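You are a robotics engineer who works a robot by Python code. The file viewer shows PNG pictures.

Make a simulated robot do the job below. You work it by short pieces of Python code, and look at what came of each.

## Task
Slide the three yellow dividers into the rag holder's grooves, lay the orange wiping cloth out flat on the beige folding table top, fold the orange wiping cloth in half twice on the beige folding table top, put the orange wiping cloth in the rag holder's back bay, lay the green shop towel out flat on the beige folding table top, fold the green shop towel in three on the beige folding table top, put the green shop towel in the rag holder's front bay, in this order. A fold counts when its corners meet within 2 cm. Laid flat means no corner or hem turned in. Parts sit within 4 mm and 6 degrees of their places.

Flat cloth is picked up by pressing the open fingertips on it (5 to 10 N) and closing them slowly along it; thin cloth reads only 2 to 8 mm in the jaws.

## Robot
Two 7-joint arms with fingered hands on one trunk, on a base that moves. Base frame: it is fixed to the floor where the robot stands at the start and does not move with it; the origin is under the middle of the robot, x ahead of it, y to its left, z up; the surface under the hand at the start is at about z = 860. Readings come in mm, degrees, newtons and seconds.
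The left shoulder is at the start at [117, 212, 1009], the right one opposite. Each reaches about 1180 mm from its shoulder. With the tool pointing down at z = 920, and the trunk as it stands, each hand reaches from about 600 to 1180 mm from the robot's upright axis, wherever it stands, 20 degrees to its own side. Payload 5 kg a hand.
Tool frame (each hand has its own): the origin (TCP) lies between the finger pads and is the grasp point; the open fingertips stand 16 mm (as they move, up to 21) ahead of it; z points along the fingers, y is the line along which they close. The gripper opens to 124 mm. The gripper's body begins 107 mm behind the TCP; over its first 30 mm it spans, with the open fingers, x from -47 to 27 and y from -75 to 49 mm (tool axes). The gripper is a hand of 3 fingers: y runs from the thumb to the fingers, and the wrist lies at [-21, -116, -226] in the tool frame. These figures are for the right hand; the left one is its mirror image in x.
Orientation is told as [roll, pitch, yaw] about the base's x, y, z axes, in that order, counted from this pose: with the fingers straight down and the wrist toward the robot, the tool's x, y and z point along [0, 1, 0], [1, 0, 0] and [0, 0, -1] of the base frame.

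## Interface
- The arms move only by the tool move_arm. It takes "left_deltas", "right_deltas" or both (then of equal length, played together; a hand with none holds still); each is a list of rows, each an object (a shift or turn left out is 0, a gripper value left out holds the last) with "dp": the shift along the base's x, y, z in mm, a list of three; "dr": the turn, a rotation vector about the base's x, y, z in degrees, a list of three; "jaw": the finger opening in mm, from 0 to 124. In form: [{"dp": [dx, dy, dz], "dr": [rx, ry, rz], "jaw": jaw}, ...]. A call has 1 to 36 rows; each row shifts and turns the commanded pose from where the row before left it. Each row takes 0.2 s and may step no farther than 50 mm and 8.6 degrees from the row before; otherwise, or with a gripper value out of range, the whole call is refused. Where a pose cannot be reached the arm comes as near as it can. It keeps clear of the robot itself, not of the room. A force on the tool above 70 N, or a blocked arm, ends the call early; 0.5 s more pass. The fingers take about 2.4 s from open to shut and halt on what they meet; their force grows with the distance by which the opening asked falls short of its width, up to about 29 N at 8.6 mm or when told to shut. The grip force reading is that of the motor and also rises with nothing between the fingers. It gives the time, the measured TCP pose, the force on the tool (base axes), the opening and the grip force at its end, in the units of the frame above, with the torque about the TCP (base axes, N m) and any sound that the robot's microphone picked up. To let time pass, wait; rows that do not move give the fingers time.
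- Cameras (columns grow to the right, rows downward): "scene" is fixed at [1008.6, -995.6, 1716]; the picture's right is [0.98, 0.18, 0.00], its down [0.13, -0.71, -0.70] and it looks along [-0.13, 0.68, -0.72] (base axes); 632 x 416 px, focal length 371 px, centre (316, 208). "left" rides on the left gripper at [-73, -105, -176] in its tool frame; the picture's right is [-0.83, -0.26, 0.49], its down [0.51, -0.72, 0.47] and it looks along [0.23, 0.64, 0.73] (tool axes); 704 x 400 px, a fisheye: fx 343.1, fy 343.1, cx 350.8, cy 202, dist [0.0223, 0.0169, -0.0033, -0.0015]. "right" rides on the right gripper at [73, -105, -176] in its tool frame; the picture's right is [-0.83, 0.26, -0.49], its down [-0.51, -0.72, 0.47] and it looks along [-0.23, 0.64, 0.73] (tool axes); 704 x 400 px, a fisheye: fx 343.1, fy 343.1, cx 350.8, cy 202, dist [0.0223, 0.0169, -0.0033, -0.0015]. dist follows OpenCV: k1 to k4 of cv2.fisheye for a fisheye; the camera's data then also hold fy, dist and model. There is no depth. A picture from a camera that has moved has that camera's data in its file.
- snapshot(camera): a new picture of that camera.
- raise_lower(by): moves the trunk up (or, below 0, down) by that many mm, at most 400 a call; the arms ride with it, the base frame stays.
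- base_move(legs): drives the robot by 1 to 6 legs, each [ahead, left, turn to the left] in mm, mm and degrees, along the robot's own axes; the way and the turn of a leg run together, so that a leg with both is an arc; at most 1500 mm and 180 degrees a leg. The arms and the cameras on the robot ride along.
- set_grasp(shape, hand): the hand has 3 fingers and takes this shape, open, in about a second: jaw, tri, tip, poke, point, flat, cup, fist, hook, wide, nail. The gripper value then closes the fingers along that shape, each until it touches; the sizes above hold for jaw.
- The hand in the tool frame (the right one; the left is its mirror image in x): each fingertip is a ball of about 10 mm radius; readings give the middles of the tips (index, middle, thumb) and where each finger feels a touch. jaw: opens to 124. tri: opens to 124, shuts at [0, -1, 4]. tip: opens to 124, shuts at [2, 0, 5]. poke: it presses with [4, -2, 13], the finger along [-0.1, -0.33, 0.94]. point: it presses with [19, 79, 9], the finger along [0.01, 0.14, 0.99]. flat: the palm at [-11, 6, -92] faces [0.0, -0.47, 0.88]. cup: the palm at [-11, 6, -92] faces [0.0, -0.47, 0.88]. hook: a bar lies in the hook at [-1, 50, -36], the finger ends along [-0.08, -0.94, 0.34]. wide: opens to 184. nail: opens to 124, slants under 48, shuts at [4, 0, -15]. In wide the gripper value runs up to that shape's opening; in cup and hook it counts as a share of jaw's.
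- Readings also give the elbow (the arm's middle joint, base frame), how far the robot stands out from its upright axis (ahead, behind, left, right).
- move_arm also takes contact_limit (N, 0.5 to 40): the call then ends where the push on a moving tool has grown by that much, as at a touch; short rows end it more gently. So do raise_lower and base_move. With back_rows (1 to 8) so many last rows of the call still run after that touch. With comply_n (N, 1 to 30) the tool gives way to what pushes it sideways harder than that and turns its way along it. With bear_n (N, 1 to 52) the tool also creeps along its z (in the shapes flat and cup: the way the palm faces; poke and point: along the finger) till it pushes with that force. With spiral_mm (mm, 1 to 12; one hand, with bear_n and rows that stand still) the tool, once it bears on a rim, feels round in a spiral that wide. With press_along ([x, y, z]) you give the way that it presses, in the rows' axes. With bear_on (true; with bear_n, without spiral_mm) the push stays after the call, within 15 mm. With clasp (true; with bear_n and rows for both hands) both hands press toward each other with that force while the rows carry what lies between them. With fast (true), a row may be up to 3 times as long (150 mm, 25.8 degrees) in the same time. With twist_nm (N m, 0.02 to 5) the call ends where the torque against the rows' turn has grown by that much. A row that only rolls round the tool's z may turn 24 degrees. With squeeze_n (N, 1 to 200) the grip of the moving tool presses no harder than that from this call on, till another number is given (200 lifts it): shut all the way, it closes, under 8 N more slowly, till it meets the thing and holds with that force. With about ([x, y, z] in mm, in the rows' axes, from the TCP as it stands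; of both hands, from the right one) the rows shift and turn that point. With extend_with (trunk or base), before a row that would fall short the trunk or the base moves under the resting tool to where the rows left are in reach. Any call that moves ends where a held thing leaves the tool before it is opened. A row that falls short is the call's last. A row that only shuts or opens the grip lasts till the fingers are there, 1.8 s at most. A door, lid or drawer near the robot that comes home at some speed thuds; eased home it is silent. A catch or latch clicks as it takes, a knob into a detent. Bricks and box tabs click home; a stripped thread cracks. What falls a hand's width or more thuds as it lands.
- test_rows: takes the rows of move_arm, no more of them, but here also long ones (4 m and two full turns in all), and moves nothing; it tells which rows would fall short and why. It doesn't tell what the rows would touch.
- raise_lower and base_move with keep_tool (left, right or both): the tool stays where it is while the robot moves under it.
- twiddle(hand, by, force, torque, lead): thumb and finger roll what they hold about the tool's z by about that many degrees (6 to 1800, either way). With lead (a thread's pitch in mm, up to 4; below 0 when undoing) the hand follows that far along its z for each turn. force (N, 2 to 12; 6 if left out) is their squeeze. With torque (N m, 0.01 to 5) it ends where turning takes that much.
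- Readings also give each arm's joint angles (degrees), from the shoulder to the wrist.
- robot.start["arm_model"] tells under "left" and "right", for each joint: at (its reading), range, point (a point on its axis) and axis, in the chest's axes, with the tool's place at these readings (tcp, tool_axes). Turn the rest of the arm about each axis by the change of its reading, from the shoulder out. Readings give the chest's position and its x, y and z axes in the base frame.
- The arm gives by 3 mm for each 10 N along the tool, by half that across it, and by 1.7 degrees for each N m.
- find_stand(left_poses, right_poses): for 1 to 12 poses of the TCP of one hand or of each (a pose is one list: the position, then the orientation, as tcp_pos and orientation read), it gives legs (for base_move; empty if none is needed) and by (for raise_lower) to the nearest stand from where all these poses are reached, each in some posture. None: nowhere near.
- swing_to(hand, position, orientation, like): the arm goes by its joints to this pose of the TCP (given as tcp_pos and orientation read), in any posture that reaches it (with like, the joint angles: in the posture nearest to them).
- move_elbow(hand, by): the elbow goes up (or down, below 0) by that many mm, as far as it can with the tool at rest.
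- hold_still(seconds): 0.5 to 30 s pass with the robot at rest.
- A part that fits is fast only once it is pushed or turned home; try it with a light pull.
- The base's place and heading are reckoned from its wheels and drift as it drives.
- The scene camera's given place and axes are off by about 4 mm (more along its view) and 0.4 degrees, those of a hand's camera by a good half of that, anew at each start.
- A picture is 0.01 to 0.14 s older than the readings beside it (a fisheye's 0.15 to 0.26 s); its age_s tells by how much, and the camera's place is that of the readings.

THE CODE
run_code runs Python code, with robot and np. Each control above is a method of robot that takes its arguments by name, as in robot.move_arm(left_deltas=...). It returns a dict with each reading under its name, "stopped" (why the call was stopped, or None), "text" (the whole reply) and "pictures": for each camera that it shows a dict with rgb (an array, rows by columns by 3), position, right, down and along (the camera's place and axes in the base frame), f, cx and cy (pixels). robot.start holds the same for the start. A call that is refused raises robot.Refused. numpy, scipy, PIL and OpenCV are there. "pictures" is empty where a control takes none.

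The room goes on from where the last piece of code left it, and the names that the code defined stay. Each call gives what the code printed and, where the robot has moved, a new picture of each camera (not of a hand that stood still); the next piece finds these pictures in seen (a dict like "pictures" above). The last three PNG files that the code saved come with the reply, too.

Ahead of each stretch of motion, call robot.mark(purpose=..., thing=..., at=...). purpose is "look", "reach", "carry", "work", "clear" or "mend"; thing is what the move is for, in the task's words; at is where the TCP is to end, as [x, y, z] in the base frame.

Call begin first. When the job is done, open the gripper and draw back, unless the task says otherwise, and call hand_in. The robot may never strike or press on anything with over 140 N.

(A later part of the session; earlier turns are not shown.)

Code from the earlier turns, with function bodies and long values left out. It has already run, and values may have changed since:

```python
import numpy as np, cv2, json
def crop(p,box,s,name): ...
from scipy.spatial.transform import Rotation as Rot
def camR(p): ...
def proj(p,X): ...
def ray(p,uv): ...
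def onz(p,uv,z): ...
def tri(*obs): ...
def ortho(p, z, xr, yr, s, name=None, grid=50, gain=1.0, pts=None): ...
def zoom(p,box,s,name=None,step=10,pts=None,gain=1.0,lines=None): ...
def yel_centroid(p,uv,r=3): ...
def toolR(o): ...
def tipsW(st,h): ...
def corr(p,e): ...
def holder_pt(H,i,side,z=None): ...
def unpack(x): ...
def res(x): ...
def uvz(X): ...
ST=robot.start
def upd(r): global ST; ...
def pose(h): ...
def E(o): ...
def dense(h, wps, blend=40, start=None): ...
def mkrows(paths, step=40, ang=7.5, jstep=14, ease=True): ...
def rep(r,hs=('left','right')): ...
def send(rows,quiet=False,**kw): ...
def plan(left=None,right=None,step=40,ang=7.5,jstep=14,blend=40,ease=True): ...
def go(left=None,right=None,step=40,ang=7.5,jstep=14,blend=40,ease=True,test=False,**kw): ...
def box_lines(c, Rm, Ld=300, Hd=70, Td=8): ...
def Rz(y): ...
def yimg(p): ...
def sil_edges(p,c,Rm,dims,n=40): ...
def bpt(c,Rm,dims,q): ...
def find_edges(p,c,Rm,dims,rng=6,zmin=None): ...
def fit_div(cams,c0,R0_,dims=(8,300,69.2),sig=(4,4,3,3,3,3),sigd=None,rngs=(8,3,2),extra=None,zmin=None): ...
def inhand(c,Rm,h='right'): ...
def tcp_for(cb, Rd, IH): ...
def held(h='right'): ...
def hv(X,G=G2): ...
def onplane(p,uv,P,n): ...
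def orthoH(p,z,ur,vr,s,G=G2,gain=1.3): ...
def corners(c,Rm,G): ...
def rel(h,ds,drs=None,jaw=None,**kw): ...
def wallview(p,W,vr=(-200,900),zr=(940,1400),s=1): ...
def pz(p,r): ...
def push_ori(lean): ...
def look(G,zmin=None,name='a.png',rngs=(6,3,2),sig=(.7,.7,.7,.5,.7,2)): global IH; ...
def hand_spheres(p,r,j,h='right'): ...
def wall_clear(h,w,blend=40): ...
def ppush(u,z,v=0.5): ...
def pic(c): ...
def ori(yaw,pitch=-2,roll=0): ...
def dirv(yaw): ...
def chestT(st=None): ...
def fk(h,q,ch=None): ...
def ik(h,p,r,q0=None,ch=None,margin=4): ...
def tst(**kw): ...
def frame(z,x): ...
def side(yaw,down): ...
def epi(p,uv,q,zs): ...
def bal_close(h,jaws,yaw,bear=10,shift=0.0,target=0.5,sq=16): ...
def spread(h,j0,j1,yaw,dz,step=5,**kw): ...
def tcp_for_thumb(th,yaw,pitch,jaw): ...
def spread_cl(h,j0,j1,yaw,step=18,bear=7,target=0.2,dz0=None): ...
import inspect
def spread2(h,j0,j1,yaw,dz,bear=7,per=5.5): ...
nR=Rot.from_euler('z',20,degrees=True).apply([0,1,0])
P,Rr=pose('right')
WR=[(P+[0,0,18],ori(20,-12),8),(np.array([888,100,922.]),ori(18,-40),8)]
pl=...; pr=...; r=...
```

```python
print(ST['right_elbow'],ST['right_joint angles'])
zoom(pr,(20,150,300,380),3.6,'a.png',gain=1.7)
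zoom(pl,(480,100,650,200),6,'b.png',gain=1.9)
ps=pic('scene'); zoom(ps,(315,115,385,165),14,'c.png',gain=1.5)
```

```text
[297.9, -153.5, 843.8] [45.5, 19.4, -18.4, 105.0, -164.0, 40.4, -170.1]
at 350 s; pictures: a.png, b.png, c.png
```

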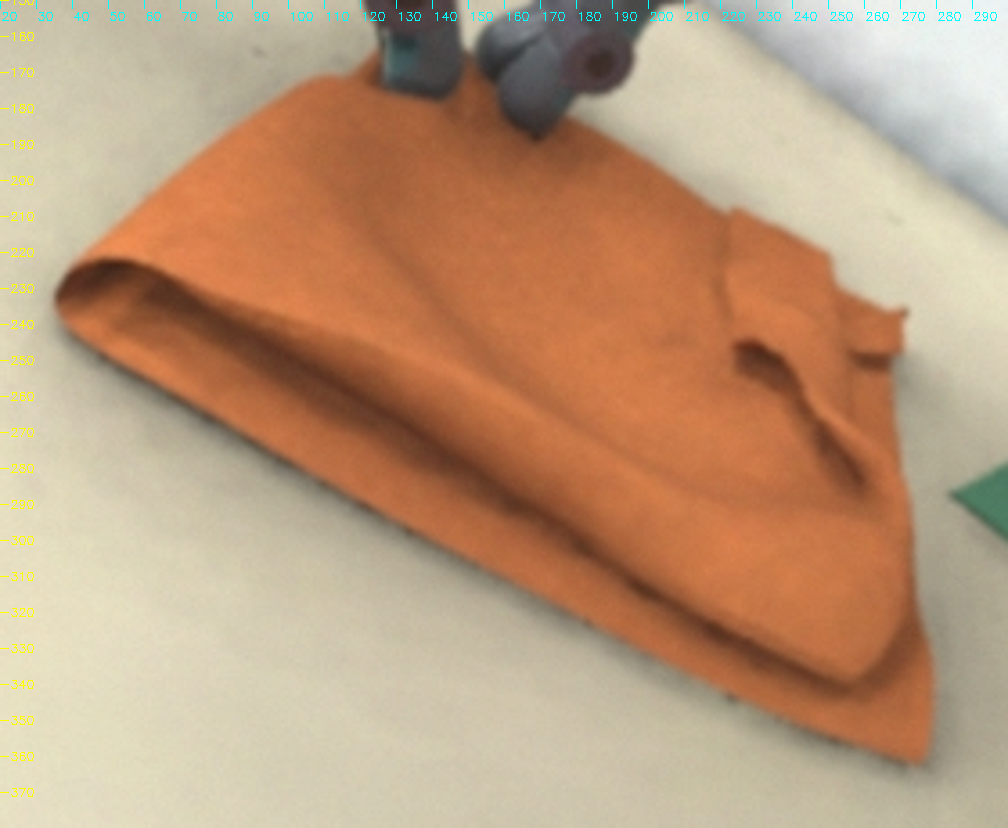

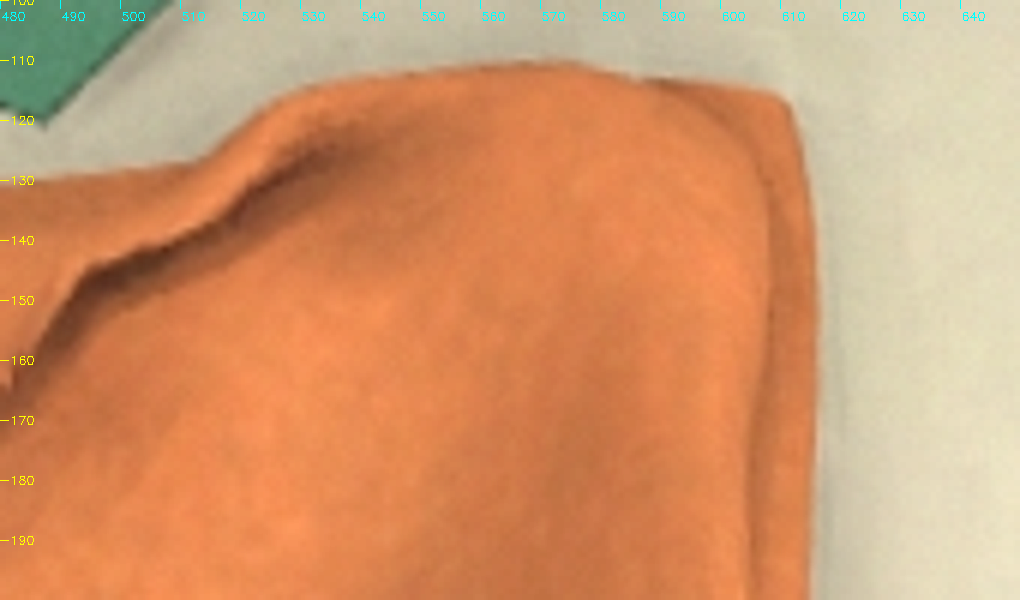

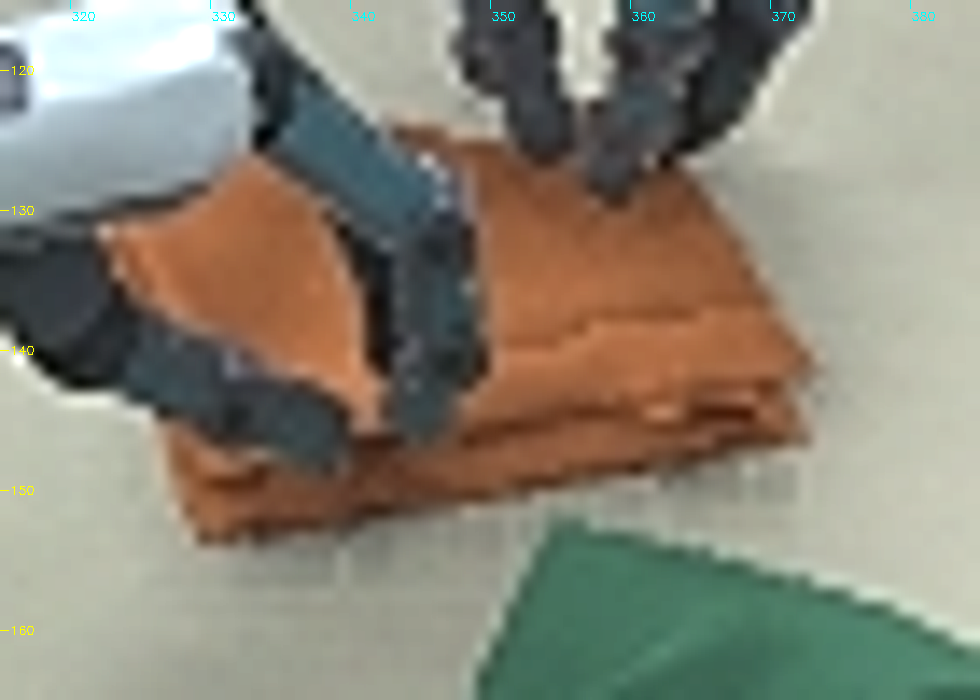

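```python
A0=onz(pr,(42,243),861.5); B0=onz(pr,(276,362),861.5); print(A0.round(1),B0.round(1),np.linalg.norm(A0-B0).round(1))
d=(B0-A0); d/=np.linalg.norm(d); nn=np.array([-d[1],d[0],0])
print('tri corner',tri((pr,(256,339)),(pl,(606,128))))
print('tri basecorner',tri((pr,(276,362)),(pl,(611,117))))
for off in (0,4,8):
    pts=[]
    for i,uv in enumerate([(42,243),(36,237),(35,232),(39,226),(47,222),(56,222),(66,227),(76,233),(100,246),(140,270),(170,290),(200,312),(230,328),(256,339)]):
        c=np.array(pr['position']); q=onz(pr,uv,861.5); v=q-c
        o=off*min(1,i/7)
        t=((A0+nn*o-c)@nn)/(v@nn); pts.append(c+t*v)
    pts=np.array(pts); print(off,'len',np.linalg.norm(np.diff(pts,axis=0),axis=1).sum().round(1),[(round(float((p-A0)@d)),round(float(p[2]))) for p in pts])
print('A corner',tri((pr,(270.5,248)),(pl,(438,128))))
zoom(pl,(360,110,470,200),8,'b.png',gain=1.9)
zoom(pr,(210,200,290,280),11,'a.png',gain=1.8)
```

```text
[790.  237.2 861.5] [847.8 102.5 861.5] 146.6
tri corner (array([850.17, 119.23, 865.91]), [1.3, 1.2])
tri basecorner (array([852.56, 101.79, 859.33]), [2.1, 1.9])
0 len 149.9 [(0, 862), (-5, 863), (-6, 865), (-4, 870), (0, 875), (5, 878), (12, 879), (18, 879), (33, 880), (57, 880), (76, 877), (95, 873), (113, 872), (129, 872)]
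4 len 151.6 [(0, 862), (-5, 862), (-7, 864), (-5, 869), (-1, 874), (4, 876), (10, 877), (17, 877), (32, 877), (57, 877), (76, 875), (95, 870), (114, 869), (130, 869)]
8 len 154.0 [(0, 862), (-5, 862), (-7, 863), (-6, 867), (-2, 872), (2, 874), (9, 874), (15, 874), (31, 875), (56, 874), (75, 872), (96, 867), (115, 866), (131, 866)]
A corner (array([966.88, 162.67, 871.67]), [1.9, 2.2])
at 350 s; pictures: b.png, a.png
```

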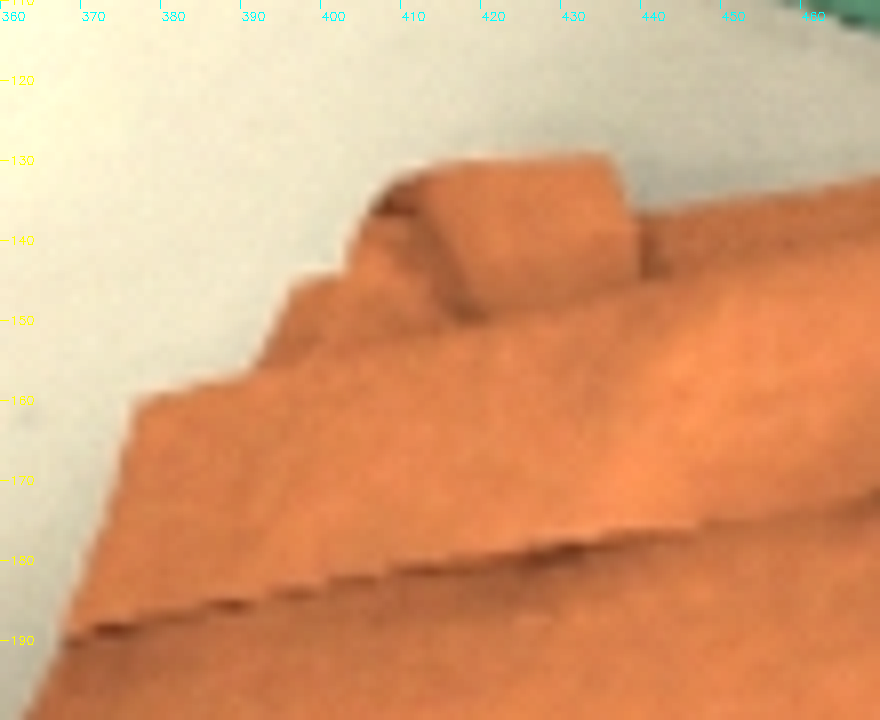

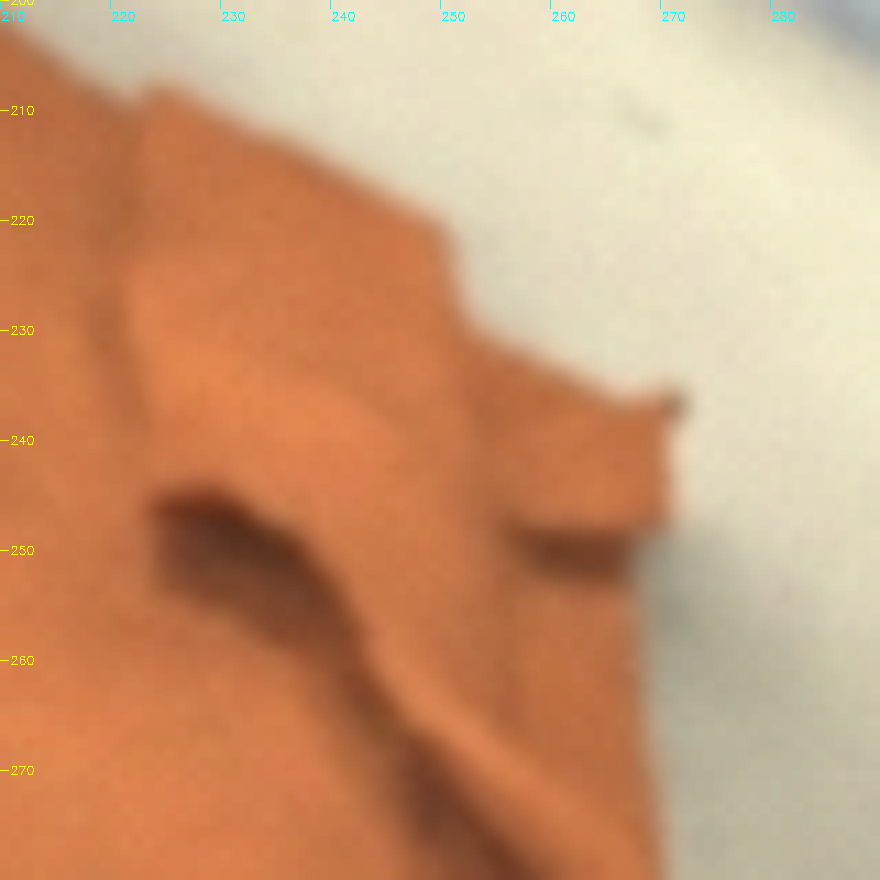

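```python
P,Rr=pose('right')
pR=tcp_for_thumb(np.array([854,111,888.]),20,-12,8); print(pR)
WR=[(P+[-5,3,12],ori(18,-30),8),(pR+[0,0,14],ori(20,-14),8),(pR,ori(20,-12),8)]
r=tst(right=WR,step=20,blend=10); print(r['text'])
print([k for k in r.keys()])
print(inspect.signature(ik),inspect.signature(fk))
for k in ('left','right'):
    print(k,[j['range'] for j in robot.start['arm_model'][k]['joints']] if 'joints' in robot.start['arm_model'][k] else robot.start['arm_model'][k].keys())
```

```text
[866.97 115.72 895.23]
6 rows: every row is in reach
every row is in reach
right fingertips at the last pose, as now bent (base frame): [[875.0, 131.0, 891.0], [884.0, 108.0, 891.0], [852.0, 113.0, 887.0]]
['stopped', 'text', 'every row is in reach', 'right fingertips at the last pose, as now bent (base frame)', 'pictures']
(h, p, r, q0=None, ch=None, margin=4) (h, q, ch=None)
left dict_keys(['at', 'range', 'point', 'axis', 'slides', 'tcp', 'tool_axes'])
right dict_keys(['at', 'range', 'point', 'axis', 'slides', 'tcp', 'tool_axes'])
at 350 s; pictures: scene
```

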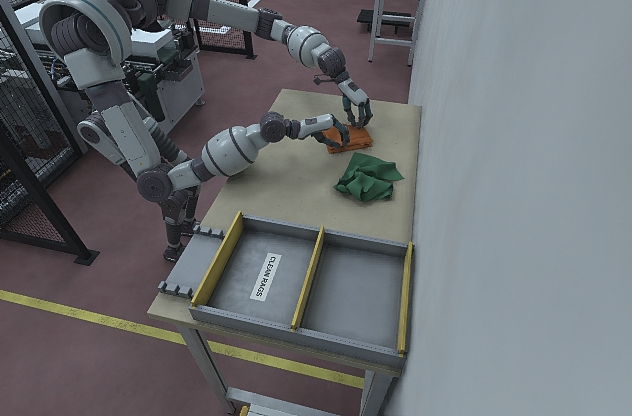

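```python
print(robot.start['arm_model']['right']['range'],robot.start['arm_model']['left']['range'])
robot.mark(purpose='mend',thing='orange wiping cloth',at=[867,116,882])
r=go(right=WR,step=20,blend=10)
print(ST['right_elbow'],ST['right_joint angles']); print(tipsW(ST,'right').round(1))
pr=pic('right'); ortho(pr,864,(770,1030),(70,360),3.5,'a.png',grid=20,gain=1.5)
```

```text
[[-66.0, 170.0], [-23.0, 147.0], [-147.0, 147.0], [2.0, 144.0], [-164.0, 164.0], [-115.0, 115.0], [-172.0, 172.0]] [[-66.0, 170.0], [-23.0, 147.0], [-147.0, 147.0], [2.0, 144.0], [-164.0, 164.0], [-115.0, 115.0], [-172.0, 172.0]]
right [864.1, 117.0, 893.5] [0.4, -12.0, 20.1] F [-0.3, -0.5, 0.5] T [0.01, 0.03, 0.02] w 9.2 g 0.0
  | right joints allow a turn about the tool's z of: [360.0, -20.0] / the right forearm leant on something, up to 19 N
[395.7, -223.5, 945.1] [63.9, 29.9, -38.6, 101.3, -150.1, 66.4, -156.6]
[[873.8 130.4 891.6]
 [882.6 107.2 891.2]
 [850.6 111.5 887.3]]
at 351 s; pictures: scene, right, a.png
```

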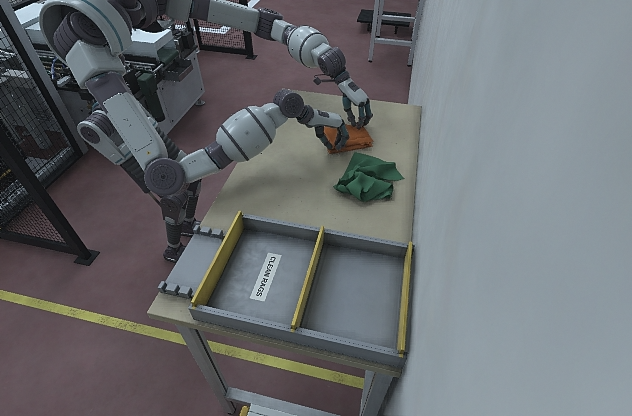

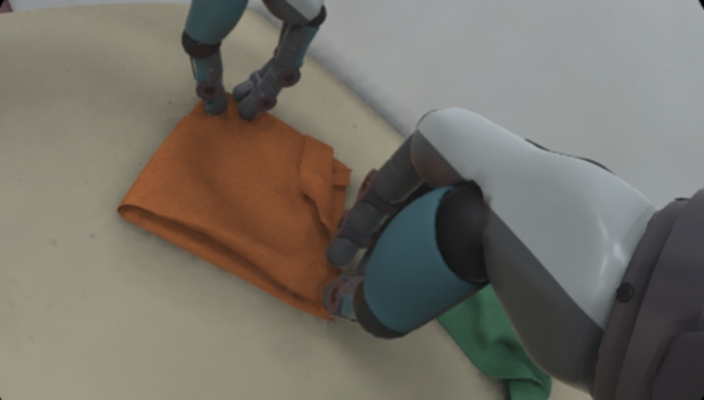

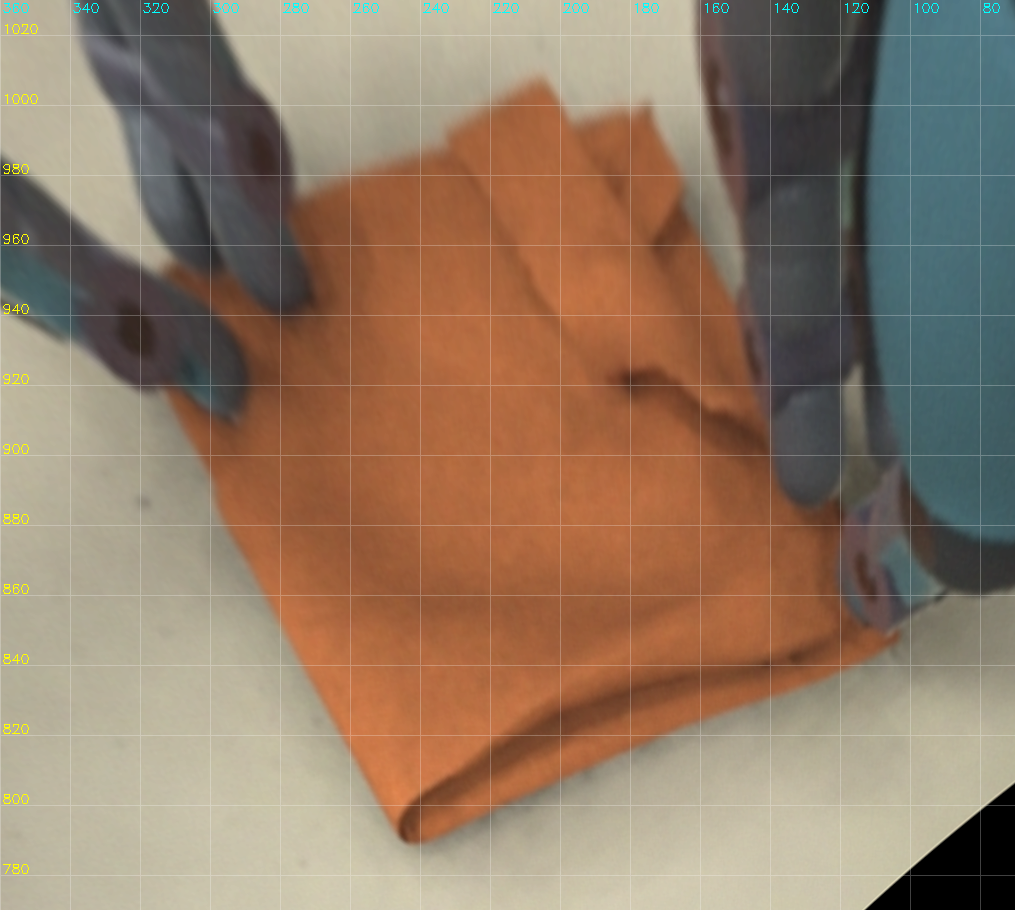

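```python
r=upd(robot.move_elbow(hand='right',by=220)); rep(r,['right']); print(ST['right_elbow'],ST['right_joint angles'])
T=tipsW(ST,'right'); d=np.array([855,112])-T[2][:2]
r=robot.move_arm(right_deltas=[{'dp':[d[0],d[1],-6]},{'dp':[0,0,-4]},{'dp':[0,0,0]},{'dp':[0,0,0]}],bear_n=6,bear_on=True); upd(r); rep(r,['right']); print(tipsW(ST,'right').round(1))
P,Rr=pose('left')
pL=tcp_for_thumb(np.array([957,163,888.]),-60,-14,8); print(pL)
WL=[(P+[0,0,25],ori(-30,-10),8),(np.array([960,215,922.]),ori(-52,-14),8),(pL+[0,0,12],ori(-60,-14),8),(pL,ori(-60,-14),8)]
r=tst(left=WL,step=25,blend=14)
```

```text
right [864.8, 118.0, 894.7] [0.4, -12.1, 20.1] F [-0.1, 0.4, -0.3] T [0.0, 0.0, -0.01] w 9.2 g 0.0
[464.4, -313.3, 1164.9] [100.0, 44.1, -90.5, 101.4, -143.1, 46.8, -122.3]
right [868.5, 118.5, 879.2] [0.4, -12.1, 20.1] F [-0.8, -0.8, 5.6] T [0.0, 0.08, 0.02] w 6.2 g 0.0
  | right joints allow a turn about the tool's z of: [360.0, -30.0]
[[879.4 132.1 876.8]
 [887.  108.7 877. ]
 [856.7 114.3 872.4]]
[963.77 151.28 895.7 ]
9 rows: every row is in reach
at 355 s; pictures: scene, right
```

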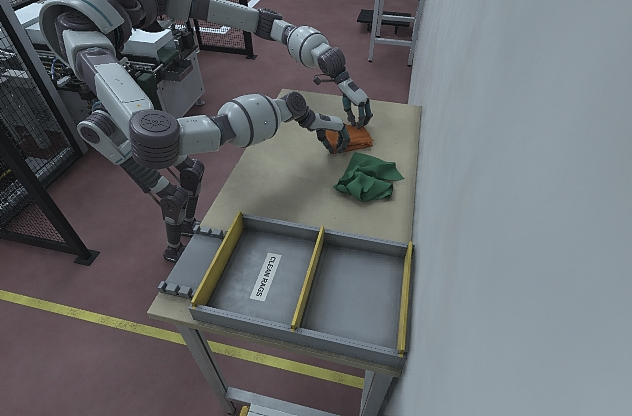

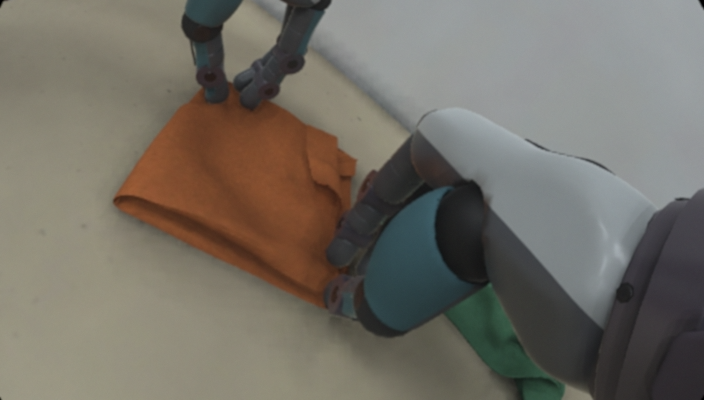

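```python
robot.mark(purpose='mend',thing='orange wiping cloth',at=[964,151,882])
r=go(left=WL,step=25,blend=14)
print(tipsW(ST,'left').round(1))
pl=pic('left'); pr=pic('right')
zoom(pl,(290,200,500,380),4.6,'b.png',gain=1.7)
ortho(pl,868,(900,1060),(110,270),6,'a.png',grid=10,gain=1.6)
```

```text
left [962.9, 152.4, 894.4] [0.0, -14.1, -59.8] F [-0.4, -0.4, -0.1] T [-0.01, 0.0, 0.01] w 7.0 g 0.1
  | left joints allow a turn about the tool's z of: [50.0, -170.0]
[[963.1 137.1 892.5]
 [983.4 148.8 892.5]
 [956.1 164.2 886.6]]
at 357 s; pictures: scene, left, b.png, a.png
```

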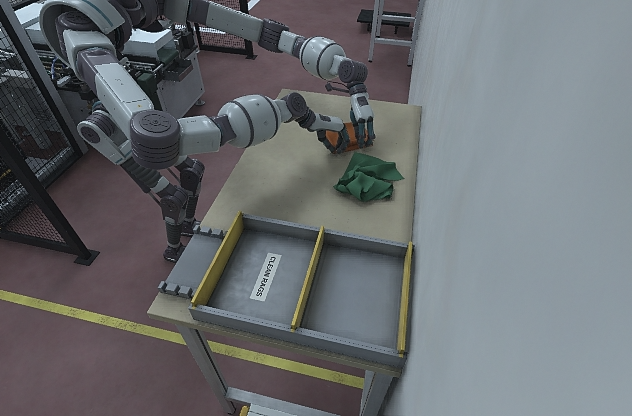

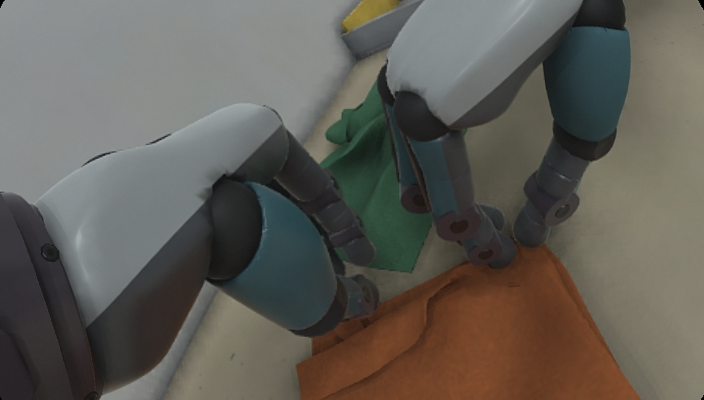

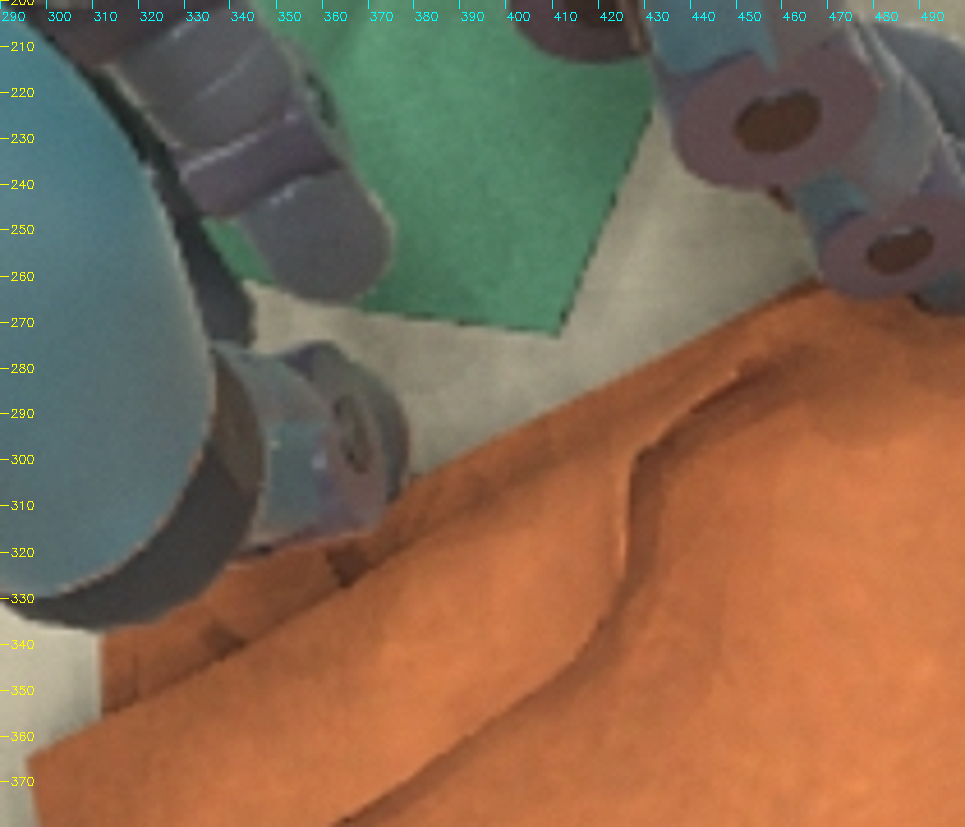

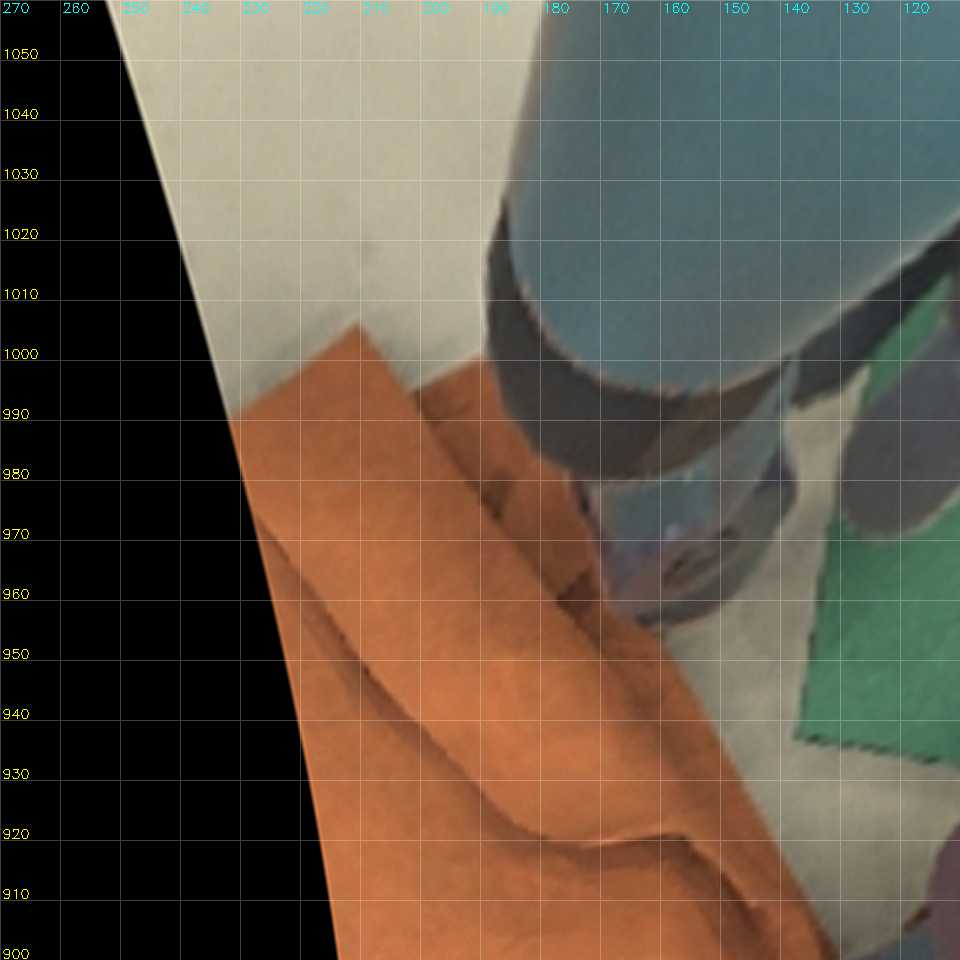

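```python
r=rel('left',[[0,0.5,-6],[0,0,-5],[0,0,0]],bear_n=2.5,quiet=True); print(tipsW(ST,'left')[2].round(1),r['left_force'])
u=np.array([0.85,0.53,0])
r=rel('left',[(u*5).tolist()]*7,bear_n=2.8)
print(tipsW(ST,'left').round(1))
pl=pic('left'); pr=pic('right')
zoom(pl,(290,200,500,380),4.6,'b.png',gain=1.7)
ortho(pl,868,(900,1060),(110,270),6,'a.png',grid=10,gain=1.6)
```

```text
[958.5 163.8 876.2] [0.3, 1.3, 4.8]
left [991.9, 169.4, 882.7] [-0.1, -14.1, -59.8] F [-2.9, -1.8, 3.4] T [0.03, 0.06, 0.05] w 7.9 g 0.0
  | left joints allow a turn about the tool's z of: [30.0, -150.0]
[[ 992.1  154.1  880.8]
 [1012.4  165.8  880.8]
 [ 985.7  181.3  876.5]]
at 360 s; pictures: scene, left, b.png, a.png
```

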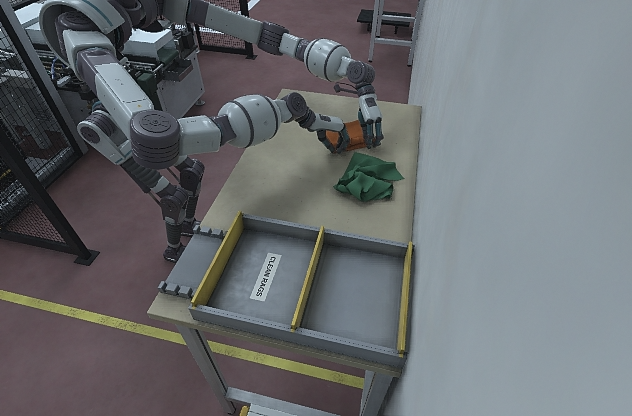

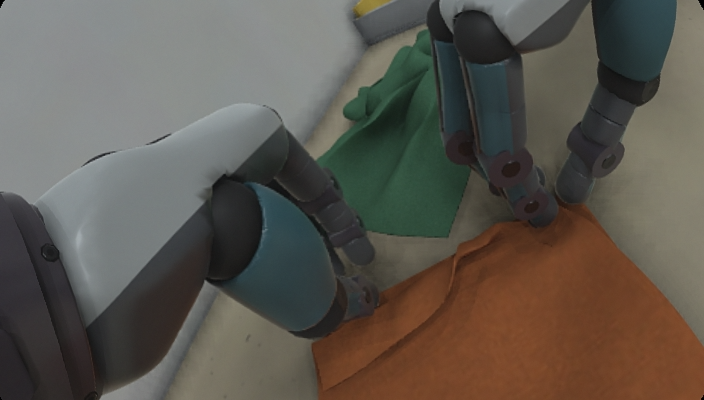

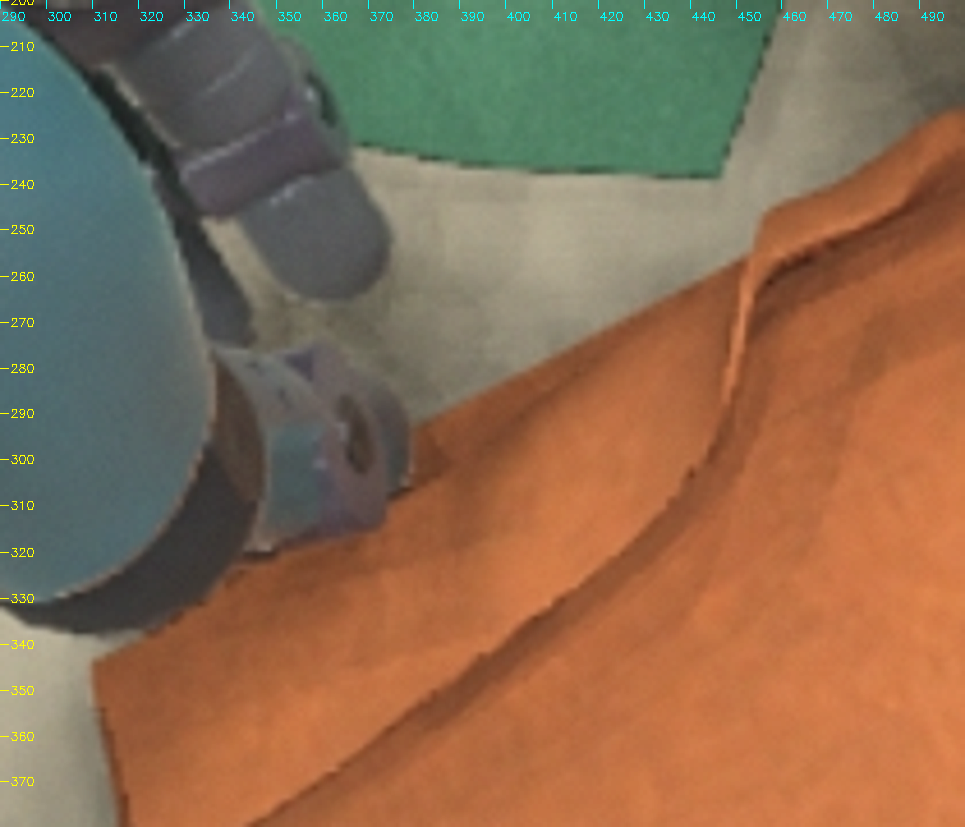

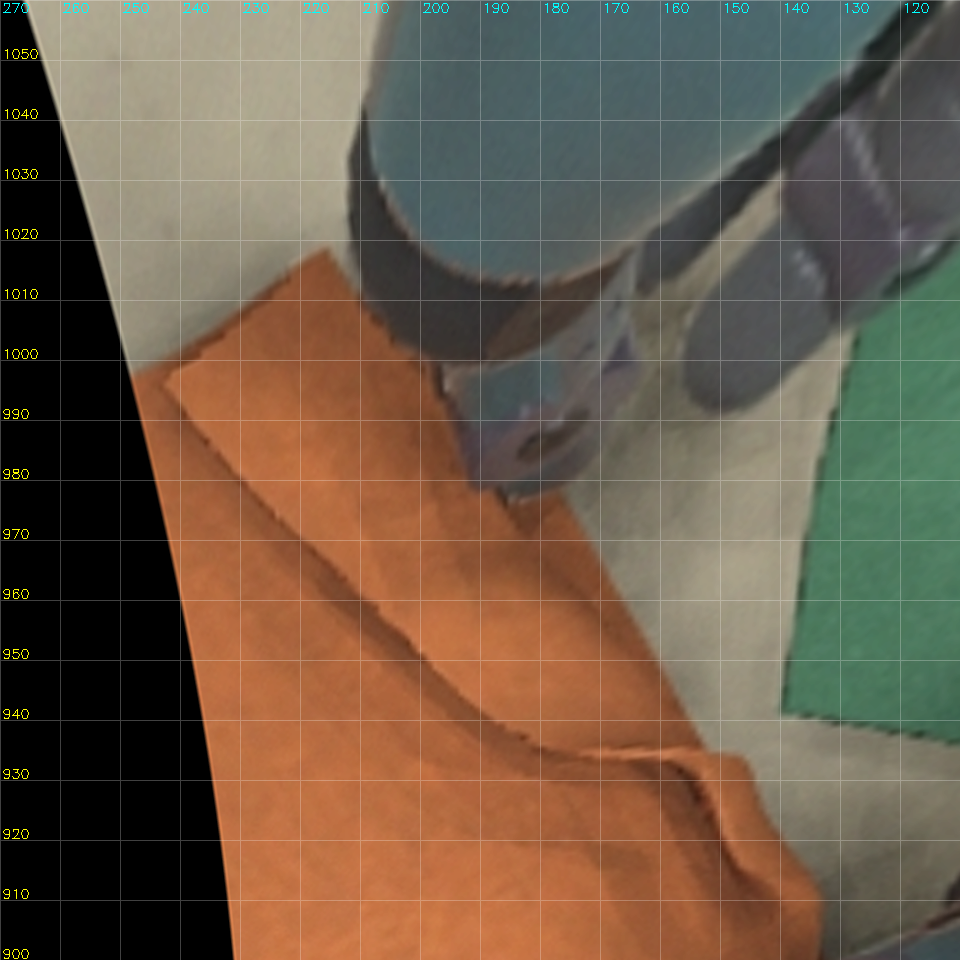

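```python
ortho(pr,864,(770,1050),(70,360),3.3,'a.png',grid=20,gain=1.5)
zoom(pl,(500,150,680,300),5,'b.png',gain=1.8)
print(r['right_force'],tipsW(ST,'right').round(1))
```

```text
[1.0, 1.2, 6.3] [[881.5 131.3 875.1]
 [887.5 107.2 874.2]
 [862.4 115.  872.8]]
at 360 s; pictures: a.png, b.png
```

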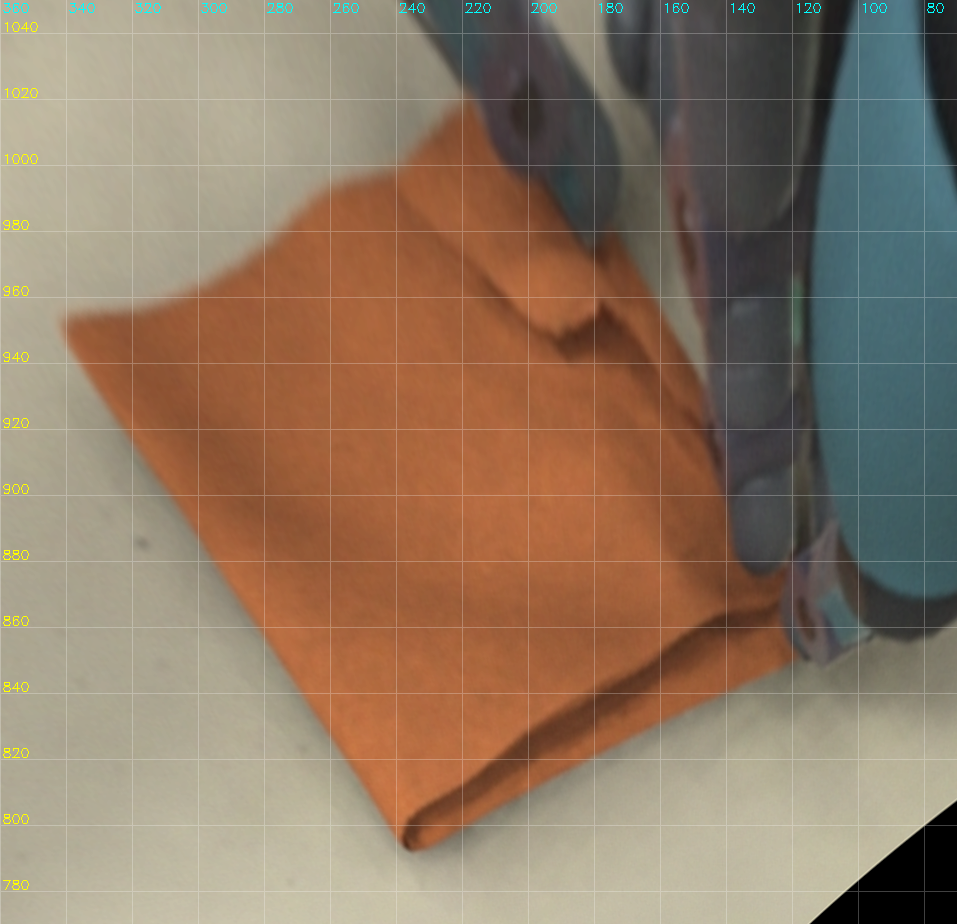

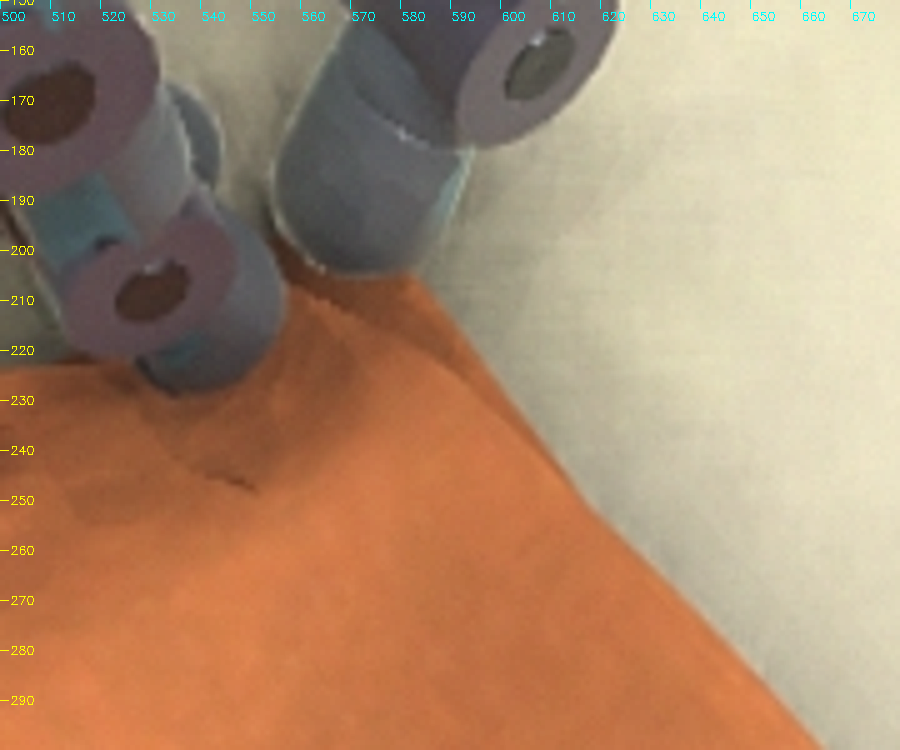

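```python
P,Rr=pose('right')
WR=[(P+[0,1,12],ori(20,-8),8),(np.array([879,131,892.]),ori(20,2,-5),8)]
r=tst(right=WR,step=12,blend=6)
r=go(right=WR,step=12,blend=6)
r=robot.move_arm(right_deltas=[{'dp':[0,0,-6]},{'dp':[0,0,-3]},{'dp':[0,0,0]},{'dp':[0,0,0]}],bear_n=9,bear_on=True); upd(r); rep(r); print(tipsW(ST,'right').round(1))
r=rel('left',[[4.6,1.6,0]]*4,bear_n=2.5)
print(tipsW(ST,'left').round(1))
pl=pic('left'); pr=pic('right')
zoom(pl,(290,200,500,380),4.6,'b.png',gain=1.7)
ortho(pl,868,(900,1060),(110,270),6,'a.png',grid=10,gain=1.6)
```

```text
4 rows: every row is in reach
right [878.7, 130.8, 887.2] [-5.2, 2.1, 20.3] F [-0.2, 0.1, 0.7] T [0.0, -0.02, -0.01] w 9.5 g 0.0
  | right joints allow a turn about the tool's z of: [70.0, -20.0]
left [993.8, 171.1, 883.3] [0.1, -14.0, -59.8] F [0.6, 0.6, 3.3] T [0.1, 0.03, 0.02] w 7.5 g 0.0
right [880.8, 128.9, 881.1] [-4.9, 1.7, 20.1] F [1.2, -0.9, 10.4] T [0.11, -0.12, -0.07] w 10.0 g 0.2
  | right joints allow a turn about the tool's z of: [80.0, -20.0]
[[890.7 140.1 876.3]
 [899.8 118.3 877.5]
 [866.2 124.3 878.4]]
left [1011.3, 176.4, 883.1] [-0.1, -14.0, -59.8] F [-1.7, -1.5, 2.4] T [0.02, 0.08, 0.03] w 6.4 g 0.1
  | left joints allow a turn about the tool's z of: [30.0, -120.0]
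[[1011.5  161.1  881.2]
 [1031.8  172.8  881.1]
 [1004.4  187.7  875.9]]
at 365 s; pictures: scene, right, left, b.png, a.png
```

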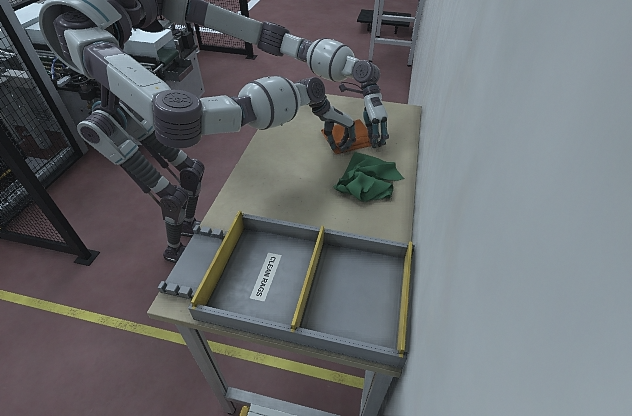

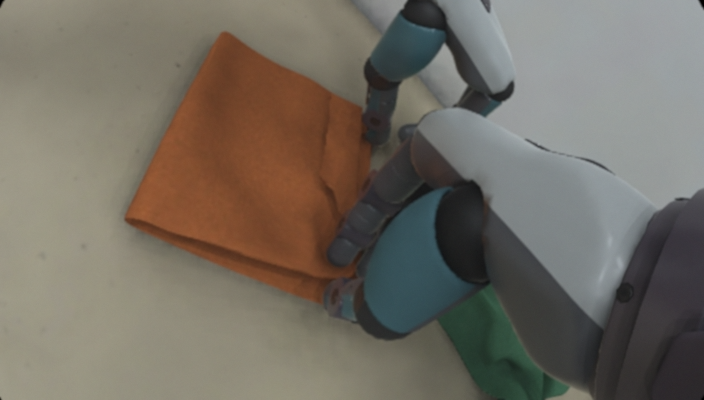

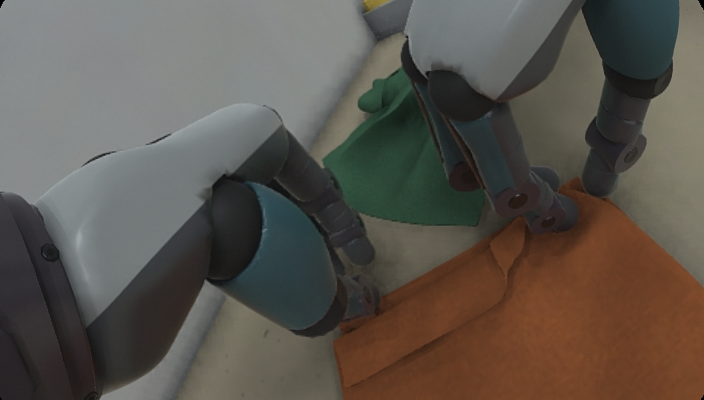

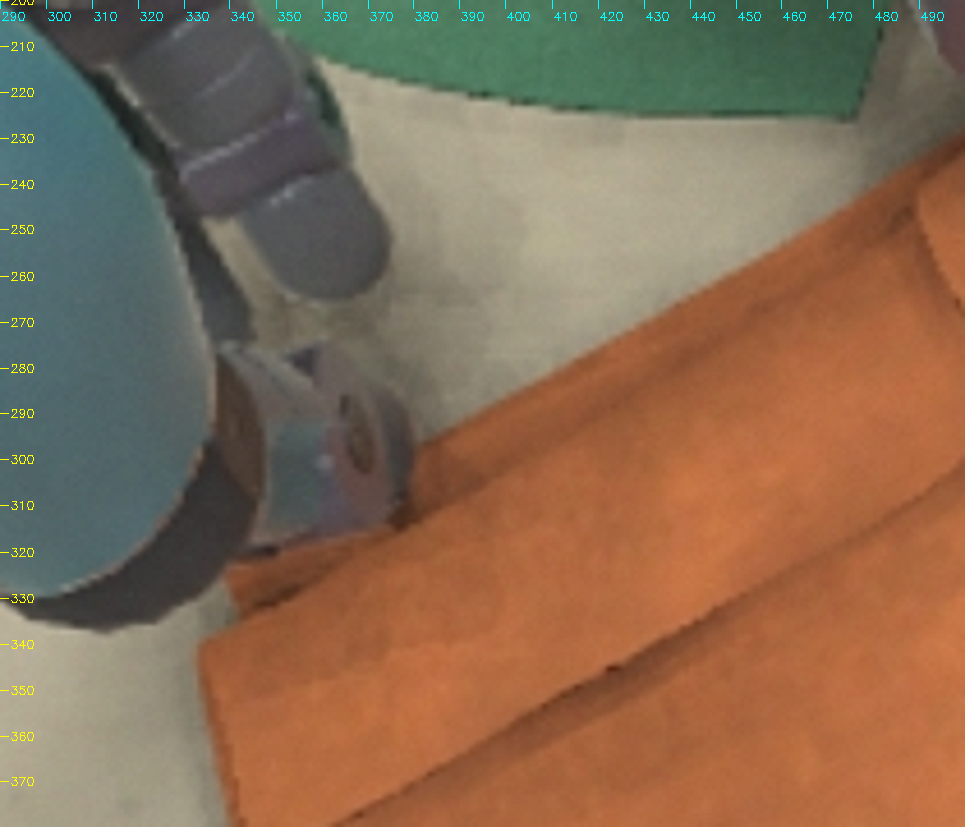

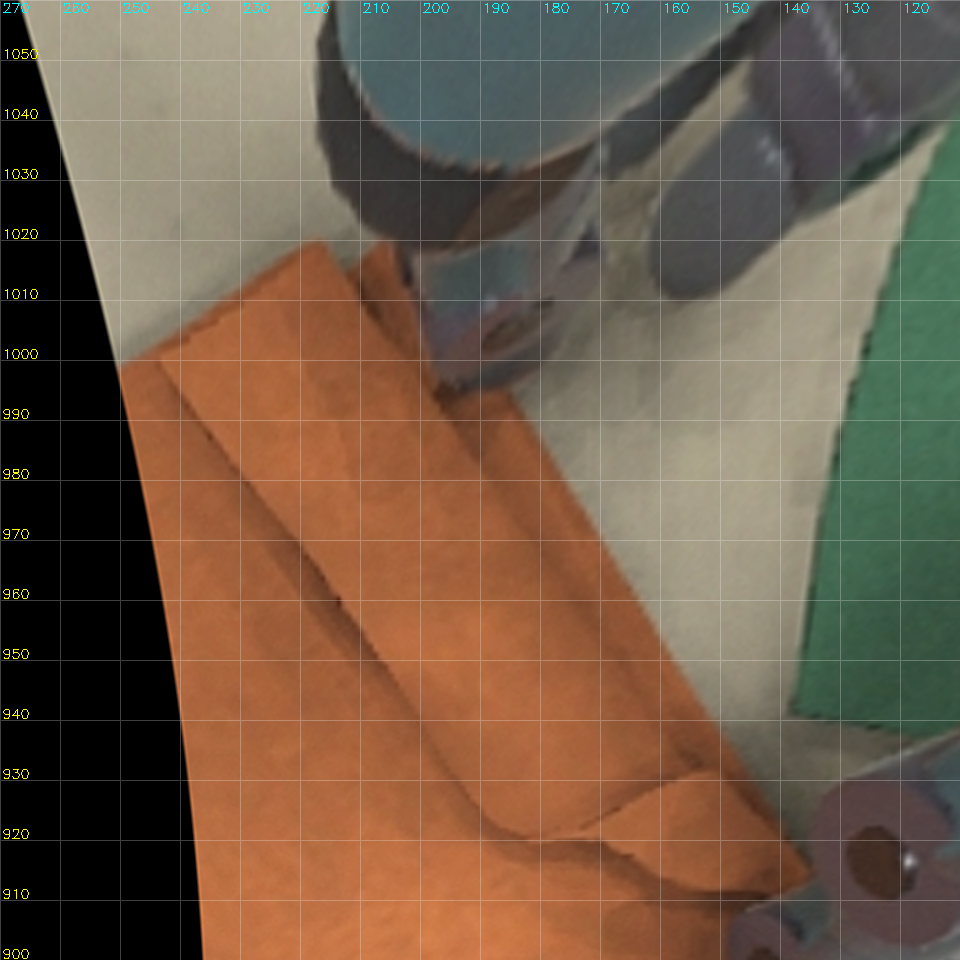

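```python
r=rel('left',[[4.4,2.2,0]]*7,bear_n=2.5)
print(tipsW(ST,'left').round(1))
pl=pic('left'); pr=pic('right')
zoom(pl,(290,200,500,380),4.6,'b.png',gain=1.7)
ortho(pl,866,(920,1080),(110,270),6,'a.png',grid=10,gain=1.6)
zoom(pr,(290,60,430,200),6,'c.png',gain=1.7)
```

```text
left [1043.0, 192.7, 880.8] [0.0, -14.1, -59.8] F [0.2, -1.4, 0.2] T [0.04, -0.01, 0.03] w 6.8 g 0.0
  | left joints allow a turn about the tool's z of: [10.0, -130.0]
[[1043.2  177.4  878.9]
 [1063.5  189.1  878.9]
 [1036.1  204.   873.6]]
at 367 s; pictures: scene, left, b.png, a.png, c.png
```

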